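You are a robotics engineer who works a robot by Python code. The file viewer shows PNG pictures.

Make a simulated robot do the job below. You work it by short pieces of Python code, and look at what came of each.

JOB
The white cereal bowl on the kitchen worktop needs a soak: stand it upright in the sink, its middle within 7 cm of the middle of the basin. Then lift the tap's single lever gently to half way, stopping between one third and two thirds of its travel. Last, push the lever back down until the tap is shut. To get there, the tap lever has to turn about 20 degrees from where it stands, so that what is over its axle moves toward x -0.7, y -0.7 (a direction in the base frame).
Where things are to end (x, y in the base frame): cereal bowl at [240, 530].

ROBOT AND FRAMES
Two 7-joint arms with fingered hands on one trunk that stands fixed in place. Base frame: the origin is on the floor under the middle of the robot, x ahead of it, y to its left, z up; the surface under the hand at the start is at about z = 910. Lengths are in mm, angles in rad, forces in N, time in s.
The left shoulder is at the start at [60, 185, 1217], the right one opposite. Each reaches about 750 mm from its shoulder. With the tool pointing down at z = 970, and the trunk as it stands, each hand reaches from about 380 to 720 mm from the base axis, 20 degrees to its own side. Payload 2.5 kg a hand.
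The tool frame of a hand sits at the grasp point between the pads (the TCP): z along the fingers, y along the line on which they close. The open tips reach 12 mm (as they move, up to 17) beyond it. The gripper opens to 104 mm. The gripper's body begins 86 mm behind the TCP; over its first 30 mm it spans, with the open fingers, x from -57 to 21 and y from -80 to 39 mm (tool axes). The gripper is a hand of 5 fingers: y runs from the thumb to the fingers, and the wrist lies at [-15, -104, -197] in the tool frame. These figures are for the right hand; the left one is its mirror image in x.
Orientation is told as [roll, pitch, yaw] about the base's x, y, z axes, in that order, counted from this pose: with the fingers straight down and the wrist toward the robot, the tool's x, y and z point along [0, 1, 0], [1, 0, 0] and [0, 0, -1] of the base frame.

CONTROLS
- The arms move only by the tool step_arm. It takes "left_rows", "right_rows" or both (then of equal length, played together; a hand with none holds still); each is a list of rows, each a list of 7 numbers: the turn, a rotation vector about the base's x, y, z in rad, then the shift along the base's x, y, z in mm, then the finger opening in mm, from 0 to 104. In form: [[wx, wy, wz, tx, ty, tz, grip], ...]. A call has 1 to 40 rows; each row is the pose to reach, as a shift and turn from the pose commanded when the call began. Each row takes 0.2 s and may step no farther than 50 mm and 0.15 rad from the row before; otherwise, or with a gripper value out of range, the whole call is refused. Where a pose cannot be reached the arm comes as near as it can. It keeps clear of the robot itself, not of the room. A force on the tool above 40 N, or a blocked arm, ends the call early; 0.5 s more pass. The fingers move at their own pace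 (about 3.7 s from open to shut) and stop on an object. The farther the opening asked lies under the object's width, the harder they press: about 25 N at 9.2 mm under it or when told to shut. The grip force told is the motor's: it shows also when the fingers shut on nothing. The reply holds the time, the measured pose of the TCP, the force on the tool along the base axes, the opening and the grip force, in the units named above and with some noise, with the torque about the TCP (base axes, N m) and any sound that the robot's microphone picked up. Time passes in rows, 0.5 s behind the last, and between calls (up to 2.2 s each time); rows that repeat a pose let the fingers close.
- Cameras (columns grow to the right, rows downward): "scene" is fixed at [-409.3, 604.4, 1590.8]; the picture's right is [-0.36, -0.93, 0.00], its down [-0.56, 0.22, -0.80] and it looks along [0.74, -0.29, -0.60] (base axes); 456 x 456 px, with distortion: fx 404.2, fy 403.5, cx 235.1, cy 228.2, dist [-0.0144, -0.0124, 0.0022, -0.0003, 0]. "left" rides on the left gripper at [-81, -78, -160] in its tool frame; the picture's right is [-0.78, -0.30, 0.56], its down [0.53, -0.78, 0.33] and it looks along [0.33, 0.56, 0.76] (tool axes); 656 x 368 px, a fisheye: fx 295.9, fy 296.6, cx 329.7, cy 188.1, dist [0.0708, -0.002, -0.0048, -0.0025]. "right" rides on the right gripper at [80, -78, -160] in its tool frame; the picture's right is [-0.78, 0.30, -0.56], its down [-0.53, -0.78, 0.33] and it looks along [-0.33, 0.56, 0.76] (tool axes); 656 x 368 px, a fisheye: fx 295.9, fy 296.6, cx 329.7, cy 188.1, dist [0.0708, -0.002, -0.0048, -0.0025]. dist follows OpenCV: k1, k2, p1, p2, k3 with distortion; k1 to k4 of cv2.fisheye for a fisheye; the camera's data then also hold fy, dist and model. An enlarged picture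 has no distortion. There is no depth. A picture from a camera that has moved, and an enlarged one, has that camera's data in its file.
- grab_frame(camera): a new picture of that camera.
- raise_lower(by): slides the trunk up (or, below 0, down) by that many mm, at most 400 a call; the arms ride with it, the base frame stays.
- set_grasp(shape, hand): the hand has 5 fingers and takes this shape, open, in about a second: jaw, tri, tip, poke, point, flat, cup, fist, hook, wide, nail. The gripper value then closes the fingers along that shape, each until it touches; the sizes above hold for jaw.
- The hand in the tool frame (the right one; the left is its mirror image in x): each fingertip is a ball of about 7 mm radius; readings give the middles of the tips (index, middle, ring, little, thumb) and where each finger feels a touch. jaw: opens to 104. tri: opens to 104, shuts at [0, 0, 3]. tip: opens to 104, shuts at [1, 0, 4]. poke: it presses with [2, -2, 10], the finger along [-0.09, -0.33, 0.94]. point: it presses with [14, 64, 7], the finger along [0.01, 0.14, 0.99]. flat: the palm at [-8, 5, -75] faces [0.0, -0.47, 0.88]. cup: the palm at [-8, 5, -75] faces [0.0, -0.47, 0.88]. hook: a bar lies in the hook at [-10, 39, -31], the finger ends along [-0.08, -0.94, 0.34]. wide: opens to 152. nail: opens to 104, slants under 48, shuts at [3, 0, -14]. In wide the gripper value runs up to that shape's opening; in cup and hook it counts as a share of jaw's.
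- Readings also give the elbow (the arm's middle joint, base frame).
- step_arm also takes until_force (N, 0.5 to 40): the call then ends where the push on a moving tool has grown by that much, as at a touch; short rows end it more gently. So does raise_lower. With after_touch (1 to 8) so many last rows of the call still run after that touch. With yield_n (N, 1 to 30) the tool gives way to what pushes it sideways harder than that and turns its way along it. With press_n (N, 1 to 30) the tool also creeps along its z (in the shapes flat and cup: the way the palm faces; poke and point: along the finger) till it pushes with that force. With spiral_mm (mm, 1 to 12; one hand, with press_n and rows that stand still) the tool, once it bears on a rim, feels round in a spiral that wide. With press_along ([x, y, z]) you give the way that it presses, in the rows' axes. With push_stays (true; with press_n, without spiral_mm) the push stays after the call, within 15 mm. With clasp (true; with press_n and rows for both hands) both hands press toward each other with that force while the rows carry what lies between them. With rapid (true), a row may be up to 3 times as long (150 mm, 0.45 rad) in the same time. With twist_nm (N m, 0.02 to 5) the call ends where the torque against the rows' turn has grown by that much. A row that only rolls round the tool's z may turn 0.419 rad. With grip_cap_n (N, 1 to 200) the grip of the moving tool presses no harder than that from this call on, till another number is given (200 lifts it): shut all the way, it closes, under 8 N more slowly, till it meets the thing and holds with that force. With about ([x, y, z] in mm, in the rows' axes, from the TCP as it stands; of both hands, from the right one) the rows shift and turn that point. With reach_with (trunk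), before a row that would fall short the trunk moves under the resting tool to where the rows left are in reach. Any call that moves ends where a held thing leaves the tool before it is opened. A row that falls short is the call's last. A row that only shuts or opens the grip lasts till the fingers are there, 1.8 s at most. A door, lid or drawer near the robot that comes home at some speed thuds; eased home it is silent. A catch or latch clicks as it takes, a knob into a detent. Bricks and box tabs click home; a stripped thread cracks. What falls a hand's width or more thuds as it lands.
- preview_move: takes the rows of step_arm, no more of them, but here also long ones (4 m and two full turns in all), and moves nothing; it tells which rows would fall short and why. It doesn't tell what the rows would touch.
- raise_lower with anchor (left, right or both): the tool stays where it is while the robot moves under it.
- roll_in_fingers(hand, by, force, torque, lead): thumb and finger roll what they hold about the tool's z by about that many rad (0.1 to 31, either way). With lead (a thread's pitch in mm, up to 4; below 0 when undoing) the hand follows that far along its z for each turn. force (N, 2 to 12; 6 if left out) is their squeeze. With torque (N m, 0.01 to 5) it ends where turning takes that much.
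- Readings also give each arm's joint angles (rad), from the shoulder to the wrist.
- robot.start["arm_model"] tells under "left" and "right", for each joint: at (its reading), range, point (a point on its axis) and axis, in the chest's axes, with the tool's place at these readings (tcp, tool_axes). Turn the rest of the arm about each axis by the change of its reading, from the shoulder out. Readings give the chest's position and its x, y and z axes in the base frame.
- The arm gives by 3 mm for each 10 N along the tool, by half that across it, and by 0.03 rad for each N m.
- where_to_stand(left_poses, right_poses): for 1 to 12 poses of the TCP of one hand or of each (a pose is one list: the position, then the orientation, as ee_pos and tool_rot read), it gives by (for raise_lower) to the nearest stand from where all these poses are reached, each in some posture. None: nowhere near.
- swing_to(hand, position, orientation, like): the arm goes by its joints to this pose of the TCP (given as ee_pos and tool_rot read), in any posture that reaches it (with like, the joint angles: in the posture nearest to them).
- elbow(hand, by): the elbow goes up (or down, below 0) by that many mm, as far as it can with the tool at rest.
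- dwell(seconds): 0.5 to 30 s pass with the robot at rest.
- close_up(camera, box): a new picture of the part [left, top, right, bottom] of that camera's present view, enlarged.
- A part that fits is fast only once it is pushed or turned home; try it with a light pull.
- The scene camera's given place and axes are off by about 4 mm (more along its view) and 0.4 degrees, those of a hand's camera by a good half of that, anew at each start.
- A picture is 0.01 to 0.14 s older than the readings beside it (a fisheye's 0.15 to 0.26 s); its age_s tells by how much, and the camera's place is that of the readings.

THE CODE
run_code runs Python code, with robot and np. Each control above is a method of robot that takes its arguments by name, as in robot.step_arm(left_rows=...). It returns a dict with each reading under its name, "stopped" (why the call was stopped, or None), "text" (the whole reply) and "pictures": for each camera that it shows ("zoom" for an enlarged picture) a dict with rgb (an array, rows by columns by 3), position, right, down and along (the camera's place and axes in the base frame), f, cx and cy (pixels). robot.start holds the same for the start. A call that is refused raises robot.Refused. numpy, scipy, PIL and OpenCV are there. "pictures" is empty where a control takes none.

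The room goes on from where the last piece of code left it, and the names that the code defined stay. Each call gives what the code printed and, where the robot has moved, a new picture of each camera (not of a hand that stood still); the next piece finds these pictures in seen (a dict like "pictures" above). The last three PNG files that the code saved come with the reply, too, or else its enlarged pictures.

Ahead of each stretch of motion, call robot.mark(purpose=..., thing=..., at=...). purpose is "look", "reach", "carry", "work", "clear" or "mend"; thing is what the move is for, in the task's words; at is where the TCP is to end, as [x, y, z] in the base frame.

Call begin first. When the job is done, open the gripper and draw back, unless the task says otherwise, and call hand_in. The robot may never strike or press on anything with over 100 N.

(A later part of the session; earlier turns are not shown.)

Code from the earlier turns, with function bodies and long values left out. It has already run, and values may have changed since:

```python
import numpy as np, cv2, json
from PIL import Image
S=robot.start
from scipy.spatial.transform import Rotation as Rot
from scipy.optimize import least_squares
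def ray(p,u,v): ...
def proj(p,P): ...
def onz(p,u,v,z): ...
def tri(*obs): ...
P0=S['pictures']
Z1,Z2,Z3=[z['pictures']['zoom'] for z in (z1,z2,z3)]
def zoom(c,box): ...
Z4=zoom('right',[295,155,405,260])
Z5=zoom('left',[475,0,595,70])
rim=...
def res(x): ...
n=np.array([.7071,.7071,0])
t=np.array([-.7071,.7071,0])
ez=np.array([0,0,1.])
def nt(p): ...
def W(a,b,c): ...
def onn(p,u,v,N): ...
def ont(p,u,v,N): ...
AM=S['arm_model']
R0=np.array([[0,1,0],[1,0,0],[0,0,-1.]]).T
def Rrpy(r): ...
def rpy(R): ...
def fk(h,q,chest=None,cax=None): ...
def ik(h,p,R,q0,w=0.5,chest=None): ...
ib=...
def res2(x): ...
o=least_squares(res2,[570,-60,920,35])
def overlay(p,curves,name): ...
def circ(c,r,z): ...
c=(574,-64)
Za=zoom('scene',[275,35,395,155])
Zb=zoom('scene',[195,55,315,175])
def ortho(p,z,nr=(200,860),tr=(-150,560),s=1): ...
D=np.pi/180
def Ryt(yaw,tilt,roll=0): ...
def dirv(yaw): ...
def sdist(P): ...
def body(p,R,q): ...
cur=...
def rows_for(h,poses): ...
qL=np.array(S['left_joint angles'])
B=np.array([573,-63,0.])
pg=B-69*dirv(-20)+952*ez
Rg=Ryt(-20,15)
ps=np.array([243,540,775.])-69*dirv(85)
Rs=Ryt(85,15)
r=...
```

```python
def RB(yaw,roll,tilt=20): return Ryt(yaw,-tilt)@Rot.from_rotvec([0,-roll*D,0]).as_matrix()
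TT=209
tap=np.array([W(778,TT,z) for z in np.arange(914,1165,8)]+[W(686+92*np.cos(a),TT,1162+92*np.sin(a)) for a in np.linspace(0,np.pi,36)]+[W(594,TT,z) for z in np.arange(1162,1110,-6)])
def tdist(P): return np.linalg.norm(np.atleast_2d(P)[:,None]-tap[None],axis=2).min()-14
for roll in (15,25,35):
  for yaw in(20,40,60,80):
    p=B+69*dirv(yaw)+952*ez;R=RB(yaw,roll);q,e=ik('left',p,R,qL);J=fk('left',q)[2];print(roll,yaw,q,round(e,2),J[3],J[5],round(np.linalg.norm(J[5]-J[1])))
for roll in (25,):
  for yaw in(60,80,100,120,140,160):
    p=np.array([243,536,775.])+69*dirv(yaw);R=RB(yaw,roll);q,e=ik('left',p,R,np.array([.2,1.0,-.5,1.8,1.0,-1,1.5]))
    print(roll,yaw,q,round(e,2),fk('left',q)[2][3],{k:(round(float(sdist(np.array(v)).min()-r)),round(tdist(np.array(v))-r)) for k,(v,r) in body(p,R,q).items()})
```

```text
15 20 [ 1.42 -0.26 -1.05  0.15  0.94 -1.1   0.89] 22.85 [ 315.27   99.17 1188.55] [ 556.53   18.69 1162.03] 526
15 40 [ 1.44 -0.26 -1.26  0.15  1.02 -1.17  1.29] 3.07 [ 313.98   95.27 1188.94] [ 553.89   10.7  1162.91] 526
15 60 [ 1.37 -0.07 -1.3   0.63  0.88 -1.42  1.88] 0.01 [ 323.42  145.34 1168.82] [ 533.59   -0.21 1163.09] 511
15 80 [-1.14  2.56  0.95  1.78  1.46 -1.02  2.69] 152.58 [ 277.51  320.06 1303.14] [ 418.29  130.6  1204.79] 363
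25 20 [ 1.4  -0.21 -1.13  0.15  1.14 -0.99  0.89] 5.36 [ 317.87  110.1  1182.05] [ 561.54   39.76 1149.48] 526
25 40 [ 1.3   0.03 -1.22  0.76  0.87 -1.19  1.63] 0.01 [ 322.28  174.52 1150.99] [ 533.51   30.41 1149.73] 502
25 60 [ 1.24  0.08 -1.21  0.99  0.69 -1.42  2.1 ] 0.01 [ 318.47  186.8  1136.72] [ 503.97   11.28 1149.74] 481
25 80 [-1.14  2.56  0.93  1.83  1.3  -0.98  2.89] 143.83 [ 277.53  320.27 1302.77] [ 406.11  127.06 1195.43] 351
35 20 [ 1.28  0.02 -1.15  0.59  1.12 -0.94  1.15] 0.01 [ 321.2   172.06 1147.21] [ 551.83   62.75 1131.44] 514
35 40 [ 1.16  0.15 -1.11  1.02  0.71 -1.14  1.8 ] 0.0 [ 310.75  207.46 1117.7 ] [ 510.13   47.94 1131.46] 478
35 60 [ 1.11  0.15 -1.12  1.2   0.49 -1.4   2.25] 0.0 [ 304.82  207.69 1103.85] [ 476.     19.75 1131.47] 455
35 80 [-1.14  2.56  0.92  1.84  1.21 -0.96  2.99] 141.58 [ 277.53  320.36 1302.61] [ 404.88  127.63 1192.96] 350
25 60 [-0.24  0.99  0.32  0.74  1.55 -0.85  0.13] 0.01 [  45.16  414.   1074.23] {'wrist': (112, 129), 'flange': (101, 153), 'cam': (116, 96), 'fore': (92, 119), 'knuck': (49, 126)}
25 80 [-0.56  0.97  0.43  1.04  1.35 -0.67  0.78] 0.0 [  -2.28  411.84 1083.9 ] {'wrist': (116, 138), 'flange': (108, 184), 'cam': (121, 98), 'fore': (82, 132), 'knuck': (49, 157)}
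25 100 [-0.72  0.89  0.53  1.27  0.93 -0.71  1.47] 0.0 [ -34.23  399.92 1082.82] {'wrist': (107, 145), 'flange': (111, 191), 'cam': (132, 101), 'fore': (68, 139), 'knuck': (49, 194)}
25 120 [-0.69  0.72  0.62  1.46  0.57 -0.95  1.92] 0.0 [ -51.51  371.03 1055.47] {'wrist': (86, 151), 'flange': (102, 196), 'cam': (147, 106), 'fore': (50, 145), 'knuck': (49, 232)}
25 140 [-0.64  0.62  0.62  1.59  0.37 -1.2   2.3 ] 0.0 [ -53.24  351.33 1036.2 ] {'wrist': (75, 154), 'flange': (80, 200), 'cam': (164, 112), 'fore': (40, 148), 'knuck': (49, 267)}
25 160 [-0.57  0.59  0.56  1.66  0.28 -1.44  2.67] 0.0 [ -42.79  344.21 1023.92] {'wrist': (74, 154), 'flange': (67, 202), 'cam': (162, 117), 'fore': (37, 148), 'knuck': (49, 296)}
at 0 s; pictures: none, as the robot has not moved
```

```python
from scipy.interpolate import CubicSpline, PchipInterpolator
from scipy.spatial.transform import RotationSpline
def path(wps,v=35,w=0.11,N=None,ease=0.3):
    """wps: list of (p,R,g), first one is the start. smooth, eased"""
    P=np.array([x[0] for x in wps],float);Rs=Rot.from_matrix([x[1] for x in wps]);G=[x[2] for x in wps]
    d=np.maximum(np.linalg.norm(np.diff(P,axis=0),axis=1)/v,(Rs[1:]*Rs[:-1].inv()).magnitude()/w)+1e-3
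    s=np.r_[0,np.cumsum(d)]
    fp=PchipInterpolator(s,P);fr=PchipInterpolator(s,(Rs*Rs[0].inv()).as_rotvec());fg=PchipInterpolator(s,G)
    if N is None: N=max(2,int(np.ceil(s[-1]/(1-ease))))
    u=np.linspace(0,1,1001);vel=np.minimum(1,np.minimum(u,1-u)/ease);c=np.cumsum(vel);c/=c[-1]
    ss=np.interp(np.arange(1,N+1)/N,u,c)*s[-1]
    return [(fp(x),(Rot.from_rotvec(fr(x))*Rs[0]).as_matrix(),float(np.clip(fg(x),0,104))) for x in ss]
def chk(rows):
    a=np.vstack([np.zeros(7),rows]);R=Rot.from_rotvec(a[:,:3])
    return len(rows),np.linalg.norm(np.diff(a[:,3:6],axis=0),axis=1).max(),(R[1:]*R[:-1].inv()).magnitude().max()
def go(left=None,right=None,**kw):
    global last
    a={}
    if left: a['left_rows']=rows_for('left',left)
    if right: a['right_rows']=rows_for('right',right)
    r=robot.step_arm(**a,**kw);last=r
    for h,ps in(('left',left),('right',right)):
        if ps:
            if r['stopped'] or kw.get('yield_n') or kw.get('press_n'): cur[h]=(np.array(r[h+'_ee_pos']),Rrpy(r[h+'_tool_rot']))
            else: cur[h]=(ps[-1][0],ps[-1][1])
    print(r['text']);return r
YG,RO,TI=48,30,24
pg=B+70*dirv(YG)+953*ez;Rg=RB(YG,RO,TI)
pre=pg+65*ez+10*dirv(YG)
print(ik('left',pg,Rg,np.array([1.2,.1,-1.1,1,.7,-1.2,1.9])))
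pl=path([(*cur['left'],104),(np.array([520,130,1110.]),RB(30,20,16),60),(pre,Rg,44)],v=36)
pr=path([(*cur['right'],104),(np.array([385,-220,1190.]),Ryt(-10,0),104)],N=13)
pr+= [pr[-1]]*(len(pl)-len(pr))
print(chk(rows_for('left',pl)),chk(rows_for('right',pr)))
YS=95
ps=np.array([243,536,777.])+70*dirv(YS);Rs=RB(YS,RO,TI)
more=[(pg,Rg,44),(pg+50*ez,Rg,0),(W(400,-150,1003)+70*dirv(70),RB(70,RO,TI),0),(W(470,110,990)+70*dirv(YS),Rs,0),(ps,Rs,0)]
r=robot.preview_move(left_rows=rows_for('left',pl+more),right_rows=rows_for('right',pr+[pr[-1]]*len(more)))
print(r['text'])
q=qL.copy();qr=np.array(S['right_joint angles'])
for a,b in zip(pl,pr):
    q,e=ik('left',a[0],a[1],q);qr,e2=ik('right',b[0],b[1],qr)
    JL=fk('left',q)[2];JR=fk('right',qr)[2]
    A=np.vstack([np.linspace(JL[3],JL[5],8),np.linspace(JL[5],a[0],8),a[0]+a[1]@[-81,-78,-160]]);Bq=np.vstack([np.linspace(JR[3],JR[5],8),np.linspace(JR[5],b[0],8),b[0]+b[1]@[81,-78,-160]])
    print(nt(a[0]),q,round(e,1),round(e2,1),'wrist',nt(JL[5]),round(np.linalg.norm(A[:,None]-Bq[None],axis=2).min()))
```

```text
(array([ 1.2 ,  0.11, -1.1 ,  0.96,  0.74, -1.26,  1.86]), np.float64(0.00017883841245679144))
(20, np.float64(36.092924101620234), np.float64(0.08554521976285177)) (20, np.float64(32.500725935433465), np.float64(0.019297173693586633))
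every row is in reach
left fingertips at the last pose, as now bent (base frame): [[237.0, 658.0, 755.0], [224.0, 654.0, 746.0], [207.0, 651.0, 741.0], [185.0, 650.0, 751.0], [241.0, 550.0, 801.0]]
right fingertips at the last pose, as now bent (base frame): [[442.0, -224.0, 1187.0], [440.0, -241.0, 1186.0], [437.0, -258.0, 1190.0], [432.0, -272.0, 1209.0], [326.0, -210.0, 1188.0]]
[ 440.31   18.78 1176.51] [ 1.13  1.97 -0.51  2.27  1.86 -1.36  0.48] 0.0 0.0 wrist [ 377.83  103.11 1374.02] 120
[ 441.75    9.52 1175.85] [ 1.08  1.92 -0.45  2.26  1.83 -1.38  0.54] 0.0 0.0 wrist [ 380.8    93.33 1374.07] 120
[ 444.01   -5.82 1174.52] [ 0.99  1.82 -0.35  2.24  1.77 -1.45  0.63] 0.0 0.0 wrist [ 385.62   77.24 1373.82] 122
[ 446.92  -27.11 1172.16] [ 0.62  1.83 -0.05  2.21  1.77 -1.39  0.73] 0.0 0.0 wrist [ 392.09   55.08 1372.81] 132
[ 450.24  -54.23 1168.32] [ 0.29  1.97  0.15  2.17  1.82 -1.23  0.82] 0.0 0.0 wrist [ 399.87   27.2  1370.45] 145
[ 453.65  -86.98 1162.52] [ 0.05  2.11  0.27  2.11  1.87 -1.1   0.92] 0.0 0.0 wrist [ 408.49   -5.91 1366.02] 163
[ 456.57 -122.16 1154.98] [-0.14  2.23  0.36  2.03  1.91 -0.99  1.03] 0.0 0.0 wrist [ 416.6   -40.75 1359.44] 185
[ 458.66 -156.83 1146.37] [-0.29  2.34  0.43  1.95  1.96 -0.92  1.12] 0.0 0.0 wrist [ 423.19  -74.33 1351.23] 211
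[ 459.95 -190.97 1136.88] [-0.42  2.44  0.48  1.87  2.   -0.86  1.22] 0.0 0.0 wrist [ 428.09 -106.66 1341.59] 238
[ 460.43 -224.59 1126.71] [-0.53  2.54  0.52  1.78  2.03 -0.82  1.31] 0.0 0.0 wrist [ 431.11 -137.77 1330.74] 263
[ 460.12 -257.67 1116.05] [-0.68  2.56  0.66  1.69  1.95 -0.86  1.45] 0.0 0.0 wrist [ 432.09 -167.73 1318.91] 282
[ 459.02 -290.22 1104.81] [-0.87  2.56  0.87  1.6   1.81 -0.95  1.6 ] 0.0 0.0 wrist [ 430.98 -196.7  1306.05] 296
[ 457.03 -322.31 1091.17] [-1.13  2.56  1.18  1.5   1.6  -1.11  1.72] 0.0 0.0 wrist [ 428.47 -225.24 1290.65] 305
[ 454.15 -353.93 1075.16] [-1.14  2.56  1.13  1.54  1.57 -1.01  1.85] 24.8 0.0 wrist [ 425.1  -224.   1271.37] 312
[ 450.76 -382.44 1058.85] [-1.14  2.56  1.08  1.57  1.54 -0.92  1.98] 49.3 0.0 wrist [ 422.06 -221.21 1254.85] 314
[ 447.47 -405.45 1044.6 ] [-1.14  2.56  1.04  1.6   1.5  -0.85  2.08] 70.4 0.0 wrist [ 419.62 -218.44 1242.63] 317
[ 444.59 -423.14 1033.1 ] [-1.14  2.56  1.01  1.62  1.48 -0.81  2.16] 87.4 0.0 wrist [ 417.75 -216.12 1234.08] 319
[ 442.37 -435.65 1024.73] [-1.14  2.56  1.    1.63  1.46 -0.78  2.22] 99.8 0.0 wrist [ 416.43 -214.43 1228.5 ] 321
[ 440.98 -443.09 1019.67] [-1.14  2.56  0.99  1.64  1.45 -0.76  2.25] 107.3 0.0 wrist [ 415.63 -213.42 1225.36] 321
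[ 440.51 -445.53 1018.  ] [-1.14  2.56  0.98  1.64  1.44 -0.75  2.26] 109.8 0.0 wrist [ 415.39 -213.09 1224.37] 322
at 0 s; pictures: scene
```

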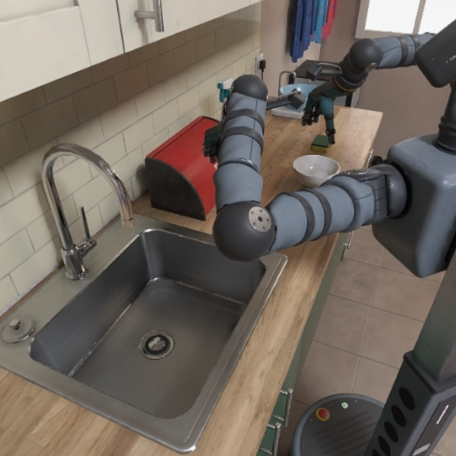

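```python
robot.mark(purpose='reach',thing='white cereal bowl',at=[float(x) for x in pg])
r=go(left=pl,right=pr)
```

```text
time_s: 3.6
left_ee_pos: [552.5, 90.6, 1090.7]
left_tool_rot: [-0.401, 0.316, 0.616]
left_contact_force: [0.7, 0.8, -0.2]
left_ft_torque: [0.0, 0.0, -0.01]
left_grip_width: 52.0
left_gripper_force: 0.0
left_shape: jaw
left_fingertips: [[-5.6, 33.1, 3.7], [10.3, 32.7, 4.5], [27.2, 34.2, -0.8], [42.3, 35.0, -11.5], [-0.3, -33.8, 3.5]]
left_joint angles: [-1.15, 2.553, 1.215, 1.517, 1.574, -1.134, 1.751]
left_elbow: [277.3, 319.5, 1305.3]
left hand out of reach, approached as far as the arm can: row 14 (row 14: joint 1, 2 at its end (1 is at the shoulder); short by 30.0 mm and 0.07 rad)
right_ee_pos: [383.6, -220.5, 1189.8]
right_tool_rot: [0.005, 0.005, -0.177]
right_contact_force: [0.2, 0.2, 0.0]
right_ft_torque: [0.0, -0.03, -0.02]
right_grip_width: 103.6
right_gripper_force: 0.0
right_shape: jaw
right_fingertips: [[5.6, 58.3, 3.6], [-11.5, 58.5, 4.3], [-27.9, 59.0, 0.3], [-42.8, 56.8, -18.8], [0.1, -59.1, 2.3]]
right_joint angles: [2.138, 1.161, -1.447, 2.19, -1.611, 1.723, -1.976]
right_elbow: [165.7, -425.2, 1283.3]
left joints allow a turn about the tool's z of: [0.873, 0.0]
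right joints allow a turn about the tool's z of: [2.269, -0.698]
trunk travel left (down, up): [-772.0, 78.0]
chest position: [3.5, -1.4, 1216.2]
chest axes: [[1.0, 0.0001, -0.0034], [-0.0001, 1.0, 0.0004], [0.0034, -0.0004, 1.0]]
at 4 s; pictures: scene, right, left
```

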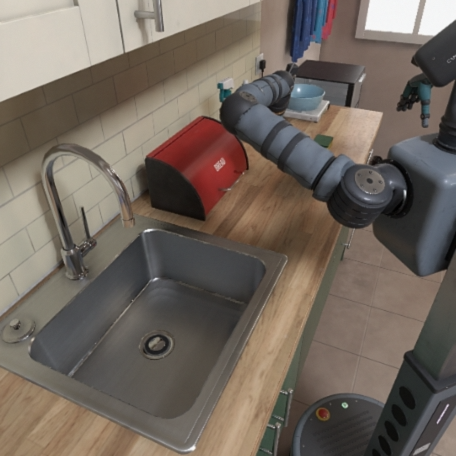

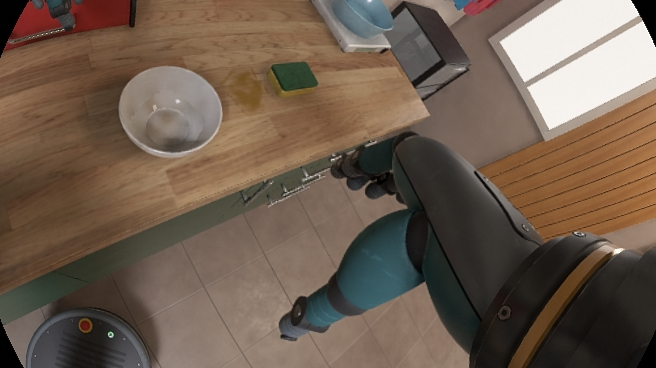

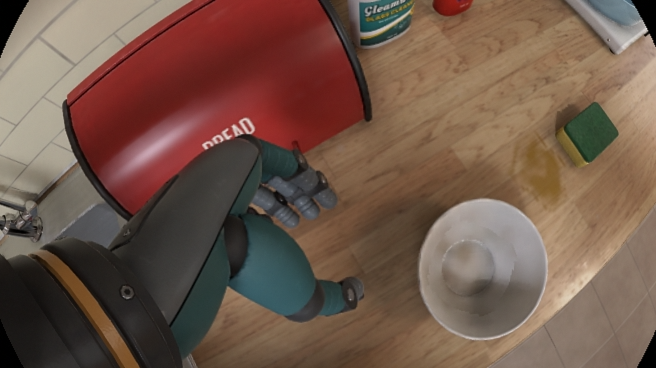

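```python
P1=dict(seen)
def sync(r):
    for h in('left','right'): cur[h]=(np.array(r[h+'_ee_pos']),Rrpy(r[h+'_tool_rot']))
sync(last);print(last['stopped'])
q0=np.array(last['left_joint angles'])
def show(qa,qb,N=11):
    pa=fk('left',qa)[0];pb=fk('left',qb)[0]
    for s in np.linspace(0,1,N):
        p,R,J=fk('left',qa+(qb-qa)*s)
        u=np.clip((p-pa)@(pb-pa)/((pb-pa)@(pb-pa)),0,1)
        print(round(s,1),'tcp',nt(p),'wr',nt(J[5]),'el',nt(J[3]),'dev',round(np.linalg.norm(p-pa-u*(pb-pa))))
q1,e=ik('left',pre,Rg,np.array([1.2,.1,-1.1,1,.7,-1.2,1.9]));print(q1,e)
show(q0,q1)
Zc=zoom('left',[405,190,560,345]);Zd=zoom('right',[110,55,230,170]);Ze=zoom('left',[0,180,70,250])
```

```text
None
[ 1.32  0.12 -1.05  0.97  0.81 -1.38  1.82] 0.00036407762914606926
0.0 tcp [ 452.59 -323.44 1091.59] wr [ 423.47 -225.99 1290.8 ] el [ 421.3    29.24 1306.1 ] dev 0
0.1 tcp [ 601.3  -215.17 1150.53] wr [ 507.74 -131.14 1335.5 ] el [ 418.47  108.36 1328.13] dev 193
0.2 tcp [ 690.71  -75.07 1178.21] wr [ 563.38  -15.48 1352.19] el [ 404.72  182.31 1319.17] dev 355
0.3 tcp [ 726.31   50.81 1149.93] wr [ 593.51   91.43 1325.26] el [ 388.68  237.9  1280.85] dev 467
0.4 tcp [ 725.6   119.81 1072.18] wr [ 607.72  158.35 1258.32] el [ 377.85  264.4  1222.27] dev 521
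0.5 tcp [705.26 110.15 976.07] wr [ 614.42  164.08 1173.22] el [ 376.38  256.22 1157.89] dev 515
0.6 tcp [673.66  27.89 899.13] wr [ 615.06  105.47 1100.57] el [ 383.73  214.38 1103.8 ] dev 458
0.7 tcp [631.24 -99.23 866.95] wr [ 603.11   -1.83 1066.32] el [ 394.84  146.36 1073.5 ] dev 364
0.8 tcp [ 576.42 -236.35  884.53] wr [ 568.08 -129.72 1080.97] el [ 401.68   64.32 1074.32] dev 256
0.9 tcp [ 510.98 -356.05  940.37] wr [ 502.17 -248.26 1136.15] el [ 395.71  -17.78 1105.62] dev 131
1.0 tcp [ 440.51 -445.53 1018.  ] wr [ 405.7  -335.62 1209.67] el [ 370.61  -87.42 1159.12] dev 0
at 4 s; pictures: 019_zoom.png, 020_zoom.png, 021_zoom.png
```

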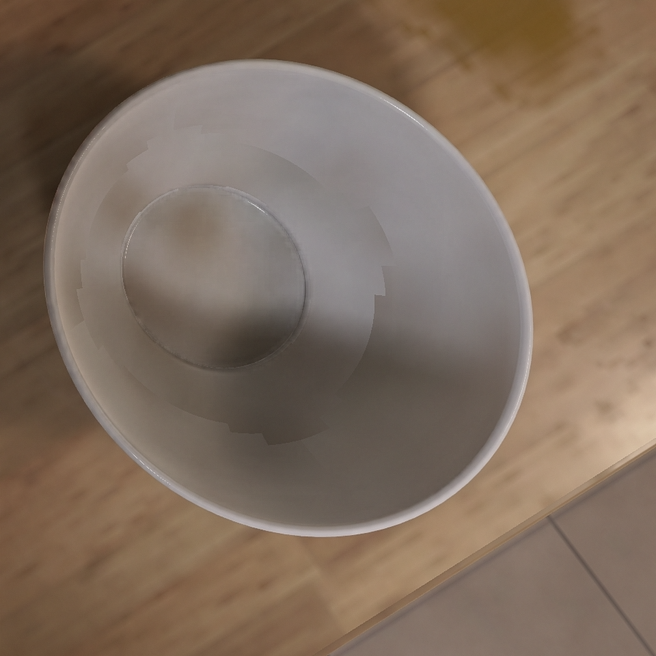

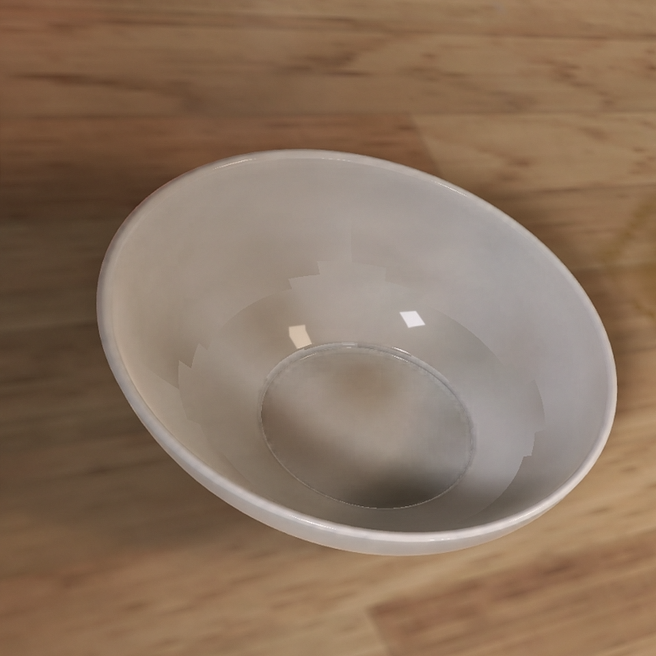

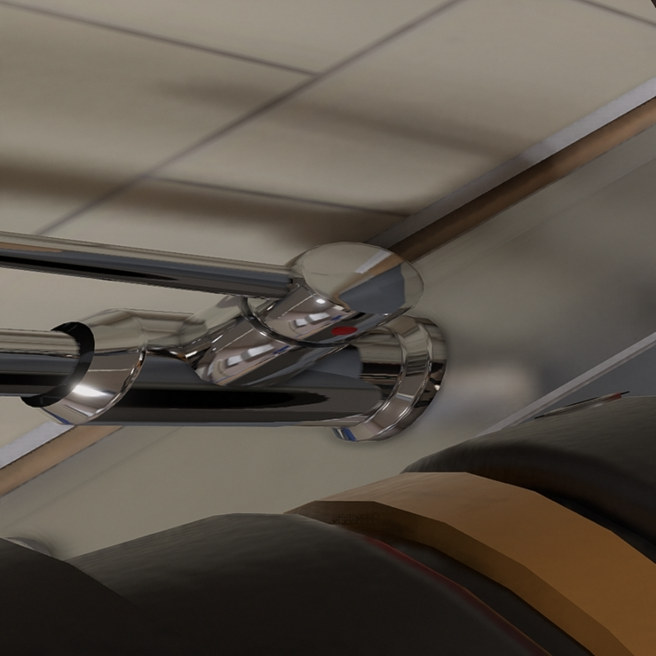

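```python
rim[3]=(Zc,[(50,245),(65,185),(110,118),(180,72),(260,59),(340,73),(420,118),(485,185),(522,260),(533,340),(516,420),(470,482),(400,525),(320,537),(240,523),(160,480),(95,412),(58,330)])
rim[4]=(Zd,[(100,290),(118,230),(170,180),(240,154),(310,150),(390,162),(470,193),(550,250),(600,320),(617,390),(600,455),(540,512),(460,536),(380,537),(290,520),(200,470),(130,390)])
for k in(3,4):
    p,pts=rim[k]
    for z in (965,970,975):
        q=np.array([onz(p,u,v,z)[:2] for u,v in pts])
        o=least_squares(lambda x:np.hypot(*(q-x[:2]).T)-x[2],[570,-60,75]);print(k,z,o.x,o.fun.std())
o=least_squares(res,[570,-60,970,75]);print(o.x,o.fun.std())
rg=np.array(AM['left']['range'])
pre2=pre+15*ez
def cost(x):
    qm,qe=x[:7],x[7:]
    Q=np.vstack([np.linspace(q0,qm,8),np.linspace(qm,qe,8)[1:]])
    F=[fk('left',q) for q in Q];r=[]
    for a,b in zip(F[:-1],F[1:]):
        r+=list(b[0]-a[0])+list(200*Rot.from_matrix(b[1]@a[1].T).as_rotvec())+list(.5*(b[2][3]-a[2][3]))
    for p,R,J in F[1:-2]:
        r+=[5*max(0,1065-p[2]),5*max(0,p@n-480),5*max(0,J[5][2]-1360)]
    r+=list(10*(F[-1][0]-pre2))+list(3000*Rot.from_matrix(F[-1][1]@Rg.T).as_rotvec())
    r+=list(10*(qm-q0))+list(10*(qe-qm))
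    return r
lo=rg[:,0]+.12;hi=rg[:,1]-.12
best=None
for g in ([1.3,1.57,-1.1,2.3,1.5,-1.4,1.6],[0,1.57,0,2.3,1.5,-1.4,1.6],[-1,1.57,1,2.3,1.5,-1.4,1.6]):
    o=least_squares(cost,np.r_[g,q1],bounds=(np.r_[lo,lo],np.r_[hi,hi]),max_nfev=40);print(o.cost,o.x)
    if best is None or o.cost<best.cost: best=o
qm,qe=best.x[:7],best.x[7:]
show(q0,qm);show(qm,qe)
```

```text
3 965 [568.95 -64.57  77.55] 0.40103200482839796
3 970 [568.57 -62.46  76.34] 0.3947678373052921
3 975 [568.2  -60.35  75.13] 0.3885036697821925
4 965 [574.75 -59.62  76.83] 0.4298458297138822
4 970 [571.44 -60.52  75.84] 0.42426196598677224
4 975 [568.14 -61.42  74.84] 0.4186781022596418
[569.45 -61.11 974.47  75.1 ] 1.9278210437653922
28328.494660934393 [ 0.4   1.76 -0.61  2.34  2.6   0.12  0.54  1.21  0.   -0.66  0.97  0.47 -1.53  1.66]
28328.49465432503 [ 0.4   1.76 -0.61  2.34  2.6   0.12  0.54  1.21  0.   -0.66  0.97  0.47 -1.53  1.66]
28328.49473184838 [ 0.4   1.76 -0.61  2.34  2.6   0.12  0.54  1.21  0.   -0.66  0.97  0.47 -1.53  1.66]
0.0 tcp [ 452.59 -323.44 1091.59] wr [ 423.47 -225.99 1290.8 ] el [ 421.3    29.24 1306.1 ] dev 0
0.1 tcp [ 465.42 -295.28 1101.94] wr [ 438.12 -192.38 1298.65] el [ 417.37   60.66 1329.08] dev 19
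0.2 tcp [ 475.06 -266.08 1110.5 ] wr [ 452.14 -154.72 1303.12] el [ 410.55   93.97 1345.66] dev 35
0.3 tcp [ 480.32 -238.58 1117.8 ] wr [ 463.41 -114.76 1303.3 ] el [ 401.72  127.9  1355.23] dev 47
0.4 tcp [ 480.93 -215.1  1124.31] wr [ 470.38  -74.93 1298.29] el [ 391.86  161.08 1357.61] dev 54
0.5 tcp [ 477.38 -197.15 1130.56] wr [ 472.18  -38.05 1287.69] el [ 382.    192.14 1352.99] dev 55
0.6 tcp [ 470.57 -185.24 1137.02] wr [ 468.61   -6.85 1271.94] el [ 373.11  219.77 1342.  ] dev 51
0.7 tcp [ 461.35 -179.05 1143.88] wr [ 459.91   16.55 1252.35] el [ 366.05  242.82 1325.68] dev 43
0.8 tcp [ 450.21 -177.77 1150.84] wr [ 446.58   31.02 1230.95] el [ 361.5   260.39 1305.37] dev 32
0.9 tcp [ 437.08 -180.49 1157.18] wr [ 429.17   36.69 1210.08] el [ 359.94  271.89 1282.68] dev 17
1.0 tcp [ 421.31 -186.39 1161.92] wr [ 408.24   34.87 1191.9 ] el [ 361.56  277.07 1259.33] dev 0
0.0 tcp [ 421.31 -186.39 1161.92] wr [ 408.24   34.87 1191.9 ] el [ 361.56  277.07 1259.33] dev 0
0.1 tcp [ 428.54 -203.63 1169.25] wr [ 436.12   19.25 1186.35] el [ 376.54  266.01 1217.09] dev 16
0.2 tcp [ 438.53 -223.3  1164.67] wr [ 460.88   -1.32 1180.51] el [ 390.23  244.42 1178.57] dev 24
0.3 tcp [ 450.8  -247.96 1150.97] wr [ 481.53  -27.74 1175.14] el [ 401.78  213.42 1145.7 ] dev 31
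0.4 tcp [ 463.59 -277.99 1131.28] wr [ 496.87  -60.46 1171.3 ] el [ 410.2   174.58 1120.01] dev 38
0.5 tcp [ 474.41 -312.07 1108.47] wr [ 505.54  -99.34 1170.14] el [ 414.5   129.83 1102.51] dev 45
0.6 tcp [ 480.72 -347.75 1085.1 ] wr [ 506.16 -143.53 1172.71] el [ 413.71   81.41 1093.7 ] dev 47
0.7 tcp [ 480.64 -381.9  1063.55] wr [ 497.39 -191.48 1179.68] el [ 407.     31.64 1093.46] dev 45
0.8 tcp [ 473.46 -411.25 1046.2 ] wr [ 478.15 -241.03 1191.21] el [ 393.76  -17.09 1101.15] dev 35
0.9 tcp [ 459.68 -432.9  1035.48] wr [ 447.76 -289.61 1206.81] el [ 373.64  -62.53 1115.56] dev 20
1.0 tcp [ 440.67 -444.82 1033.85] wr [ 406.1  -334.42 1225.28] el [ 346.64 -102.65 1135.09] dev 0
at 4 s; pictures: none, as the robot has not moved
```

```python
B=np.array([569,-61,0.])
pg=B+69.5*dirv(YG)+953*ez;pre2=pg+75*ez+10*dirv(YG)
robot.mark(purpose='mend',thing='white cereal bowl',at=[float(x) for x in pre2])
pm,Rm,_=fk('left',qm)
r=robot.swing_to(hand='left',position=pm.tolist(),orientation=rpy(Rm).tolist(),like=qm.tolist());last=r;sync(r)
print(r['text'])
qa=np.array(r['left_joint angles'])
qe,e=ik('left',pre2,Rg,qe);print(qe,e);show(qa,qe)
if not r['stopped'] and np.abs(qa-qm).max()<0.25:
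    robot.mark(purpose='reach',thing='white cereal bowl',at=[float(x) for x in pg])
    r=robot.swing_to(hand='left',position=pre2.tolist(),orientation=rpy(Rg).tolist(),like=qe.tolist());last=r;sync(r)
    print(r['text'])
```

```text
time_s: 7.3
left_ee_pos: [431.1, 166.0, 1162.8]
left_tool_rot: [-1.406, 0.112, 0.368]
left_contact_force: [0.7, -0.5, 1.0]
left_ft_torque: [-0.03, 0.0, 0.02]
left_grip_width: 51.8
left_gripper_force: 0.0
left_shape: jaw
left_fingertips: [[-5.6, 33.1, 3.7], [10.3, 32.7, 4.5], [27.2, 34.2, -0.8], [42.3, 35.0, -11.5], [-0.3, -33.8, 3.5]]
left_joint angles: [0.389, 1.765, -0.606, 2.344, 2.545, 0.14, 0.599]
left_elbow: [60.5, 452.7, 1259.8]
right_ee_pos: [384.5, -218.6, 1189.9]
right_tool_rot: [0.005, 0.005, -0.177]
right_contact_force: [0.4, 0.1, 0.3]
right_ft_torque: [0.01, 0.01, 0.02]
right_grip_width: 103.6
right_gripper_force: 0.1
right_shape: jaw
right_fingertips: [[5.6, 58.3, 3.6], [-11.5, 58.5, 4.3], [-27.9, 59.0, 0.3], [-42.8, 56.8, -18.8], [0.1, -59.1, 2.3]]
right_joint angles: [2.133, 1.159, -1.45, 2.185, -1.616, 1.717, -1.977]
right_elbow: [166.2, -425.6, 1286.7]
trunk travel left (down, up): [-772.0, 78.0]
chest position: [2.0, 0.1, 1217.3]
chest axes: [[1.0, 0.0, -0.0024], [0.0, 1.0, -0.0004], [0.0024, 0.0004, 1.0]]
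[ 1.18  0.01 -0.66  1.01  0.47 -1.54  1.67] 0.000149936943190403
0.0 tcp [ 420.42 -186.3  1162.44] wr [ 406.53   35.08 1191.13] el [ 361.36  276.95 1260.71] dev 0
0.1 tcp [ 427.04 -203.22 1167.55] wr [ 433.78   19.65 1185.1 ] el [ 376.08  266.53 1218.34] dev 14
0.2 tcp [ 436.67 -222.67 1161.25] wr [ 457.96   -0.71 1178.73] el [ 389.5   245.66 1179.49] dev 21
0.3 tcp [ 448.68 -247.01 1146.28] wr [ 478.09  -26.87 1172.8 ] el [ 400.8   215.4  1146.08] dev 28
0.4 tcp [ 461.27 -276.53 1125.67] wr [ 493.02  -59.29 1168.39] el [ 409.05  177.26 1119.63] dev 36
0.5 tcp [ 471.94 -309.96 1102.24] wr [ 501.43  -97.81 1166.65] el [ 413.29  133.13 1101.21] dev 43
0.6 tcp [ 478.21 -344.93 1078.53] wr [ 501.96 -141.59 1168.62] el [ 412.57   85.17 1091.34] dev 46
0.7 tcp [ 478.21 -378.46 1056.9 ] wr [ 493.33 -189.13 1175.02] el [ 406.09   35.68 1089.99] dev 44
0.8 tcp [ 471.19 -407.42 1039.69] wr [ 474.46 -238.33 1186.06] el [ 393.23  -12.99 1096.57] dev 35
0.9 tcp [ 457.58 -429.03 1029.29] wr [ 444.66 -286.66 1201.31] el [ 373.65  -58.62 1109.99] dev 20
1.0 tcp [ 438.6  -441.31 1028.  ] wr [ 403.78 -331.4  1219.66] el [ 347.31  -99.18 1128.72] dev 0
time_s: 11.7
left_ee_pos: [621.1, -2.5, 1026.0]
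left_tool_rot: [-0.522, 0.422, 0.837]
left_contact_force: [-0.7, -0.3, 0.0]
left_ft_torque: [0.0, -0.06, 0.0]
left_grip_width: 51.8
left_gripper_force: 0.0
left_shape: jaw
left_fingertips: [[-5.6, 33.1, 3.7], [10.3, 32.7, 4.5], [27.2, 34.2, -0.8], [42.3, 35.0, -11.5], [-0.3, -33.8, 3.5]]
left_joint angles: [1.157, 0.009, -0.63, 1.051, 0.436, -1.567, 1.658]
left_elbow: [313.4, 176.8, 1123.3]
right_ee_pos: [383.2, -219.8, 1188.6]
right_tool_rot: [0.005, 0.005, -0.177]
right_contact_force: [-0.1, 0.2, 0.5]
right_ft_torque: [0.01, -0.01, -0.04]
right_grip_width: 103.6
right_gripper_force: 0.2
right_shape: jaw
right_fingertips: [[5.6, 58.3, 3.6], [-11.5, 58.5, 4.3], [-27.9, 59.0, 0.3], [-42.8, 56.8, -18.8], [0.1, -59.1, 2.3]]
right_joint angles: [2.136, 1.161, -1.447, 2.192, -1.613, 1.721, -1.972]
right_elbow: [164.7, -425.5, 1287.2]
trunk travel left (down, up): [-772.0, 78.0]
chest position: [4.8, -1.2, 1218.5]
chest axes: [[1.0, 0.0, -0.004], [0.0, 1.0, 0.0013], [0.004, -0.0013, 1.0]]
at 12 s; pictures: scene, left
```

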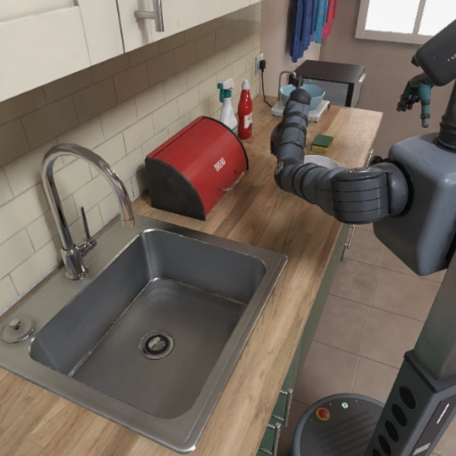

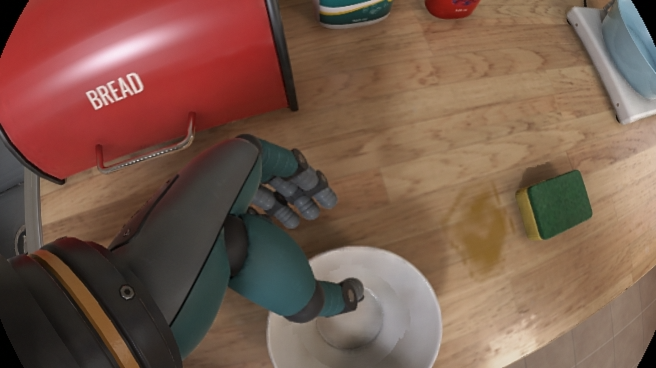

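```python
Zf=zoom('left',[240,150,460,368])
p,R=cur['left']
tips=np.array(last['left_fingertips'])@R.T+p
overlay(Zf,[(circ(B,75.3,973),(255,0,0)),(tips,(0,255,0))],'a.png')
Zg=zoom('right',[50,0,240,170])
overlay(Zg,[(circ(B,75.3,973),(255,0,0)),(tips,(0,255,0))],'b.png')
tg=np.array(last['left_fingertips'])@Rg.T+pg
print(np.hypot(*(tg-B)[:,:2].T),tg[:,2])
```

```text
[ 99.8   95.93  98.45 105.78  37.5 ] [939.17 931.43 927.3  928.54 964.12]
at 12 s; pictures: a.png, b.png
```

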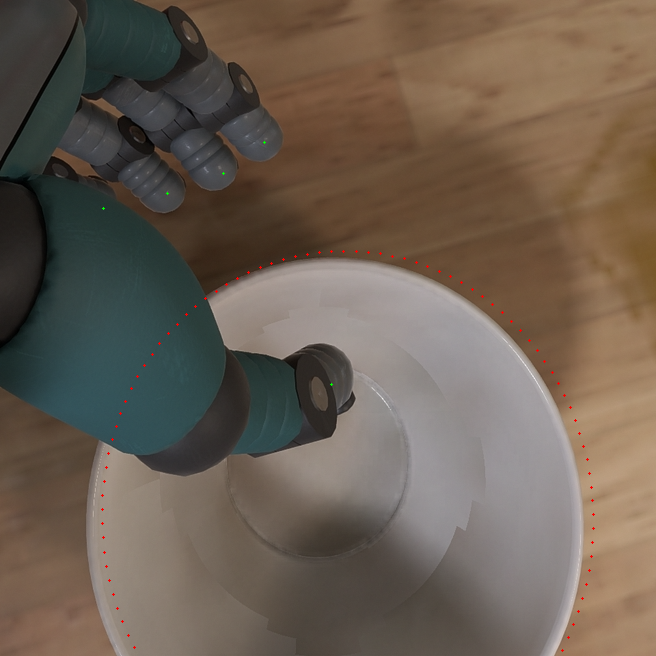

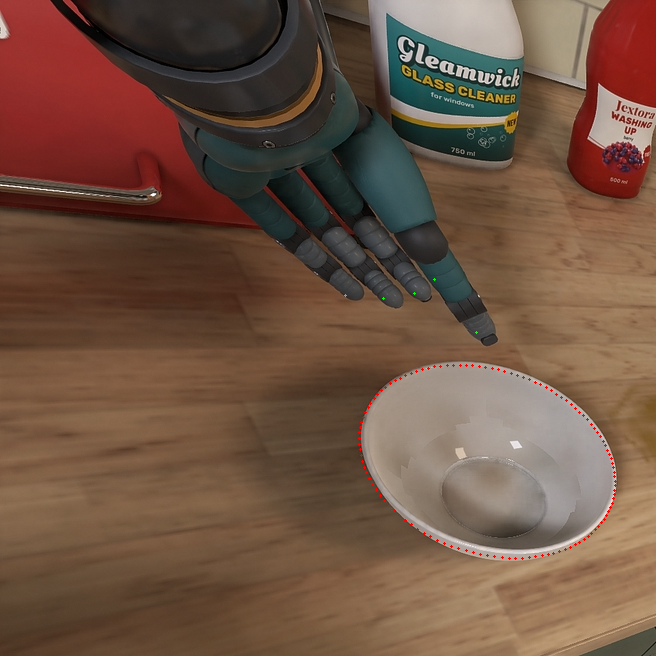

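```python
B=np.array([567.5,-61,0.])
pg=B+69.5*dirv(YG)+952*ez
robot.mark(purpose='reach',thing='white cereal bowl',at=pg.tolist())
pl=path([(*cur['left'],48),(pg+25*ez+5*dirv(YG),Rg,36),(pg,Rg,30)],v=16)
r=go(left=pl)
if not r['stopped'] and np.linalg.norm(r['left_contact_force'])<4:
    r=go(left=[(pg,Rg,0)]*3)
Zf=zoom('left',[240,130,440,330]);Zg=zoom('right',[80,20,240,170])
```

```text
time_s: 13.6
left_ee_pos: [614.1, -8.6, 952.8]
left_tool_rot: [-0.525, 0.413, 0.835]
left_contact_force: [-0.3, -0.5, -0.4]
left_ft_torque: [0.02, -0.01, -0.03]
left_grip_width: 30.6
left_gripper_force: 0.1
left_shape: jaw
left_fingertips: [[-5.8, 21.2, 4.0], [11.0, 23.7, 4.1], [27.0, 23.1, 0.5], [42.9, 23.8, -12.4], [-0.2, -20.5, 2.8]]
left_joint angles: [1.0, 0.009, -0.67, 1.056, 0.363, -1.421, 1.686]
left_elbow: [298.2, 176.4, 1085.1]
right_ee_pos: [383.2, -219.8, 1188.6]
right_tool_rot: [0.005, 0.005, -0.177]
right_contact_force: [0.6, -0.9, -0.6]
right_ft_torque: [0.01, 0.02, -0.01]
right_grip_width: 103.6
right_gripper_force: 0.0
right_shape: jaw
right_fingertips: [[5.6, 58.3, 3.6], [-11.5, 58.5, 4.3], [-27.9, 59.0, 0.3], [-42.8, 56.8, -18.8], [0.1, -59.1, 2.3]]
right_joint angles: [2.136, 1.161, -1.447, 2.192, -1.614, 1.721, -1.972]
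right_elbow: [164.7, -425.5, 1287.2]
left joints allow a turn about the tool's z of: [1.222, -0.524]
trunk travel left (down, up): [-772.0, 78.0]
chest position: [4.8, -1.2, 1218.5]
chest axes: [[1.0, 0.0, -0.0039], [0.0, 1.0, 0.0014], [0.0039, -0.0014, 1.0]]
time_s: 16.1
left_ee_pos: [613.6, -8.8, 952.4]
left_tool_rot: [-0.525, 0.414, 0.835]
left_contact_force: [-0.2, 0.1, 0.0]
left_mean force: [-0.2, -0.11, 0.21]
left_ft_torque: [-0.01, 0.02, 0.02]
left_grip_width: 2.2
left_gripper_force: 24.9
left_shape: jaw
left_fingertips: [[-4.5, 8.1, 3.8], [10.8, 5.6, 3.0], [26.9, 0.9, 0.8], [41.9, 3.0, -13.0], [-2.5, -7.9, 1.8]]
left_touch: [[-5.5, 6.9, -1.1], [9.8, -0.5, 3.5], -, -, [-2.8, -4.1, 1.2]]
left_joint angles: [0.998, 0.01, -0.67, 1.058, 0.365, -1.421, 1.686]
left_elbow: [294.7, 172.8, 1086.7]
right_ee_pos: [383.3, -219.8, 1188.6]
right_tool_rot: [0.005, 0.005, -0.177]
right_contact_force: [-0.1, 0.3, -0.8]
right_mean force: [0.11, -0.09, 0.12]
right_ft_torque: [-0.04, 0.02, -0.05]
right_grip_width: 103.6
right_gripper_force: 0.0
right_shape: jaw
right_fingertips: [[5.6, 58.3, 3.6], [-11.5, 58.5, 4.3], [-27.9, 59.0, 0.3], [-42.8, 56.8, -18.8], [0.1, -59.1, 2.3]]
right_joint angles: [2.136, 1.161, -1.447, 2.192, -1.614, 1.721, -1.972]
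right_elbow: [164.7, -425.5, 1287.2]
left joints allow a turn about the tool's z of: [1.222, -0.524]
trunk travel left (down, up): [-772.0, 78.0]
chest position: [4.8, -1.3, 1218.5]
chest axes: [[1.0, 0.0, -0.004], [0.0, 1.0, 0.0014], [0.004, -0.0014, 1.0]]
at 16 s; pictures: scene, left, 029_zoom.png, 030_zoom.png
```

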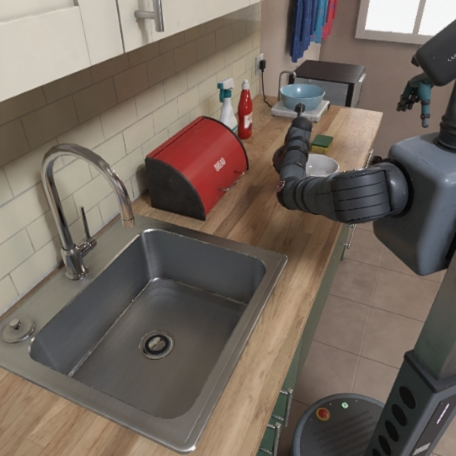

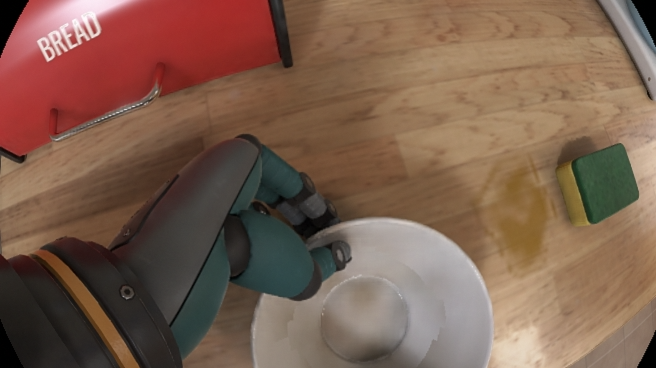

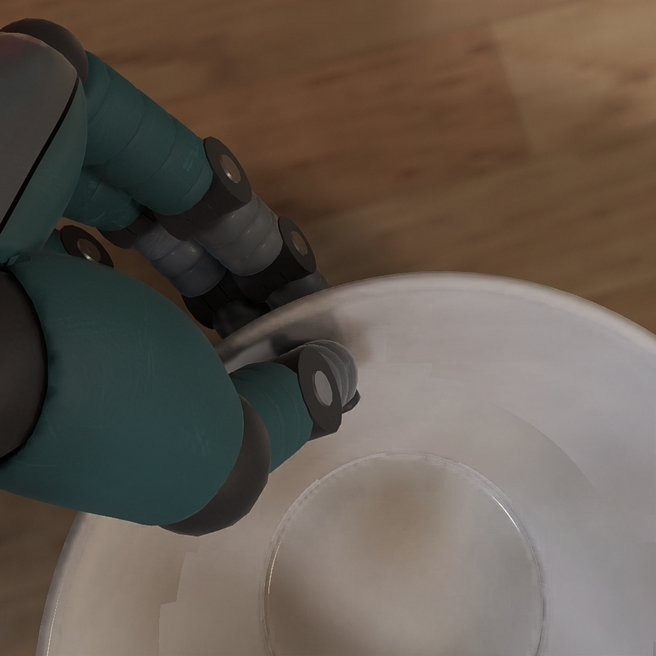

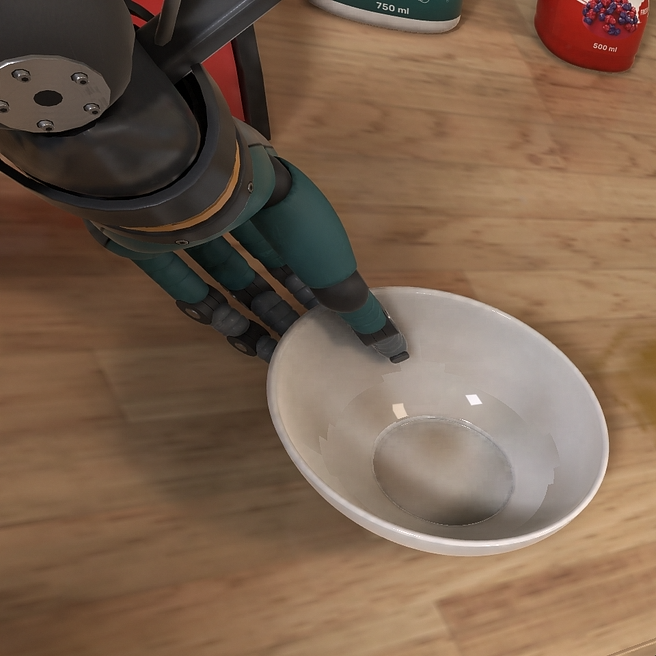

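```python
Pgr=dict(seen)
robot.mark(purpose='carry',thing='white cereal bowl',at=ps.tolist())
p1=pg+55*ez+15*t
pl=path([(*cur['left'],0),(pg+28*ez+2*t,Rg,0),(p1,Rg,0)],v=13)
r=go(left=pl)
Zf=zoom('left',[240,150,500,368]);Zg=zoom('right',[70,20,230,170])
```

```text
time_s: 17.9
left_ee_pos: [603.6, 1.8, 1010.2]
left_tool_rot: [-0.526, 0.415, 0.835]
left_contact_force: [0.4, -0.3, -3.8]
left_ft_torque: [0.14, -0.07, -0.04]
left_grip_width: 1.6
left_gripper_force: 25.2
left_shape: jaw
left_fingertips: [[-4.3, 5.1, 3.8], [13.3, 5.4, 3.6], [27.9, 1.4, 0.0], [41.9, 3.0, -13.0], [-0.8, -8.9, 1.9]]
left_touch: [[-5.3, 5.5, -1.7], [11.5, 0.9, 2.6], [26.3, -3.6, -0.4], -, [-1.1, -4.9, 0.4]]
left_joint angles: [1.047, 0.047, -0.62, 1.21, 0.398, -1.602, 1.684]
left_elbow: [302.9, 182.4, 1098.1]
right_ee_pos: [383.3, -220.0, 1188.6]
right_tool_rot: [0.007, 0.005, -0.176]
right_contact_force: [0.9, -0.7, 0.2]
right_ft_torque: [-0.02, 0.03, -0.01]
right_grip_width: 103.6
right_gripper_force: 0.1
right_shape: jaw
right_fingertips: [[5.6, 58.3, 3.6], [-11.5, 58.5, 4.3], [-27.9, 59.0, 0.3], [-42.8, 56.8, -18.8], [0.1, -59.1, 2.3]]
right_joint angles: [2.136, 1.162, -1.447, 2.194, -1.613, 1.721, -1.972]
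right_elbow: [164.7, -425.5, 1287.2]
left joints allow a turn about the tool's z of: [2.269, -0.698]
trunk travel left (down, up): [-772.0, 78.0]
chest position: [5.2, -1.3, 1218.5]
chest axes: [[1.0, 0.0, -0.0043], [0.0, 1.0, 0.0014], [0.0043, -0.0014, 1.0]]
at 18 s; pictures: scene, left, 033_zoom.png, 034_zoom.png
```

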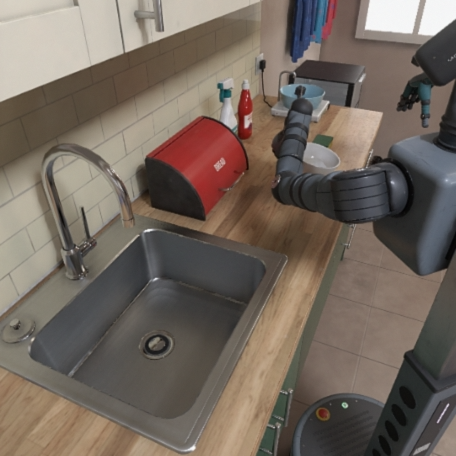

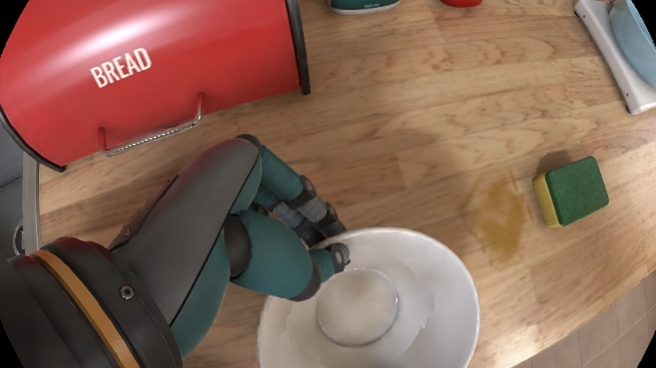

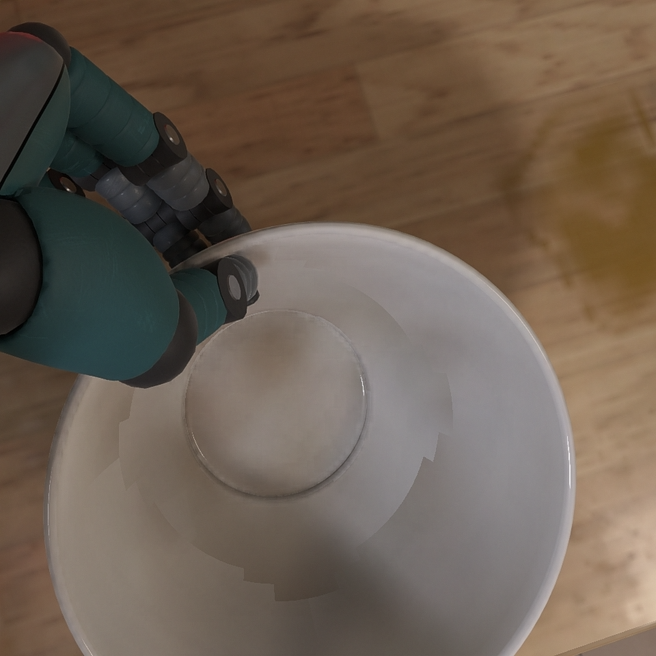

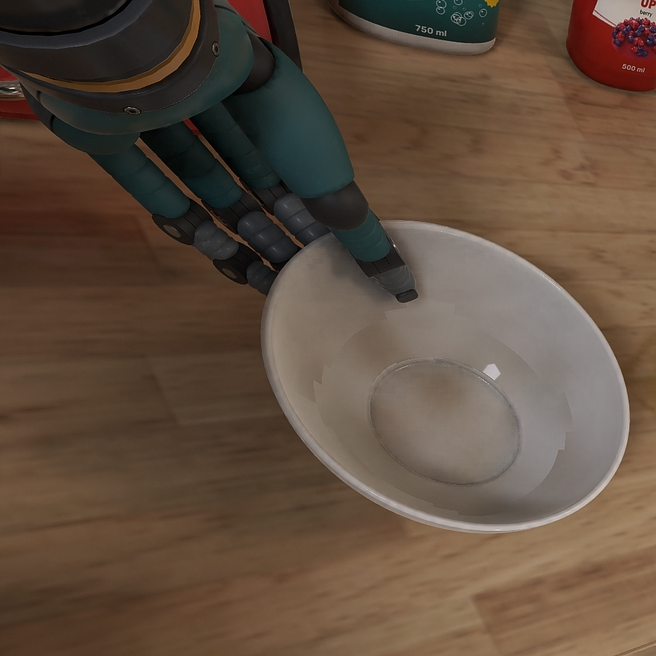

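```python
def bowlfit(obs,x0):
    # obs: (pic, pts, radius, depth below rim)
    def f(x):
        a=Rot.from_rotvec([x[3],x[4],0]).apply(ez);r=[]
        for p,pts,rad,dep in obs:
            c=x[:3]-dep*a
            for u,v in pts:
                o,d=ray(p,u,v);q=o+d*((c-o)@a)/(d@a);r.append(np.linalg.norm(q-c)-rad)
        return r
    o=least_squares(f,x0);x=o.x
    return x[:3],Rot.from_rotvec([x[3],x[4],0]).apply(ez),o.fun.std()
oL=[(Zf,[(200,252),(260,229),(330,223),(400,235),(470,270),(530,332),(565,405),(575,480),(562,565),(520,645),(68,630),(47,550),(50,465),(75,390)],75.3,0),
(Zf,[(186,405),(205,345),(280,310),(345,338),(368,405),(345,465),(275,496),(210,467)],34.5,56)]
oR=[(Zg,[(400,220),(470,234),(540,270),(595,325),(624,385),(627,440),(600,492),(550,522),(490,531),(420,517),(350,479),(295,415),(265,340),(272,285),(310,243)],75.3,0),
(Zg,[(371,405),(390,367),(440,358),(495,385),(521,435),(505,473),(460,483),(400,458)],34.5,56)]
for ob in(oL,oR,oL+oR):
    c,a,e=bowlfit(ob,[557,-50,1015,0,0]);print(c,a,e,np.degrees(np.arccos(a[2])))
p,R=np.array(last['left_ee_pos']),Rrpy(last['left_tool_rot'])
cT=R.T@(c-p);aT=R.T@a;print(cT,aT)
```

```text
[ 560.04  -52.6  1017.77] [-0.15 -0.16  0.97] 0.615163905128003 12.890449707835906
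[ 567.07  -55.04 1013.79] [-0.13 -0.19  0.97] 0.5428227038338276 13.018767232699101
[ 562.75  -54.88 1018.54] [-0.11 -0.19  0.97] 1.6412017581957508 12.931656581259015
[  3.51 -66.9   21.51] [-0.44 -0.59 -0.67]
at 18 s; pictures: none, as the robot has not moved
```

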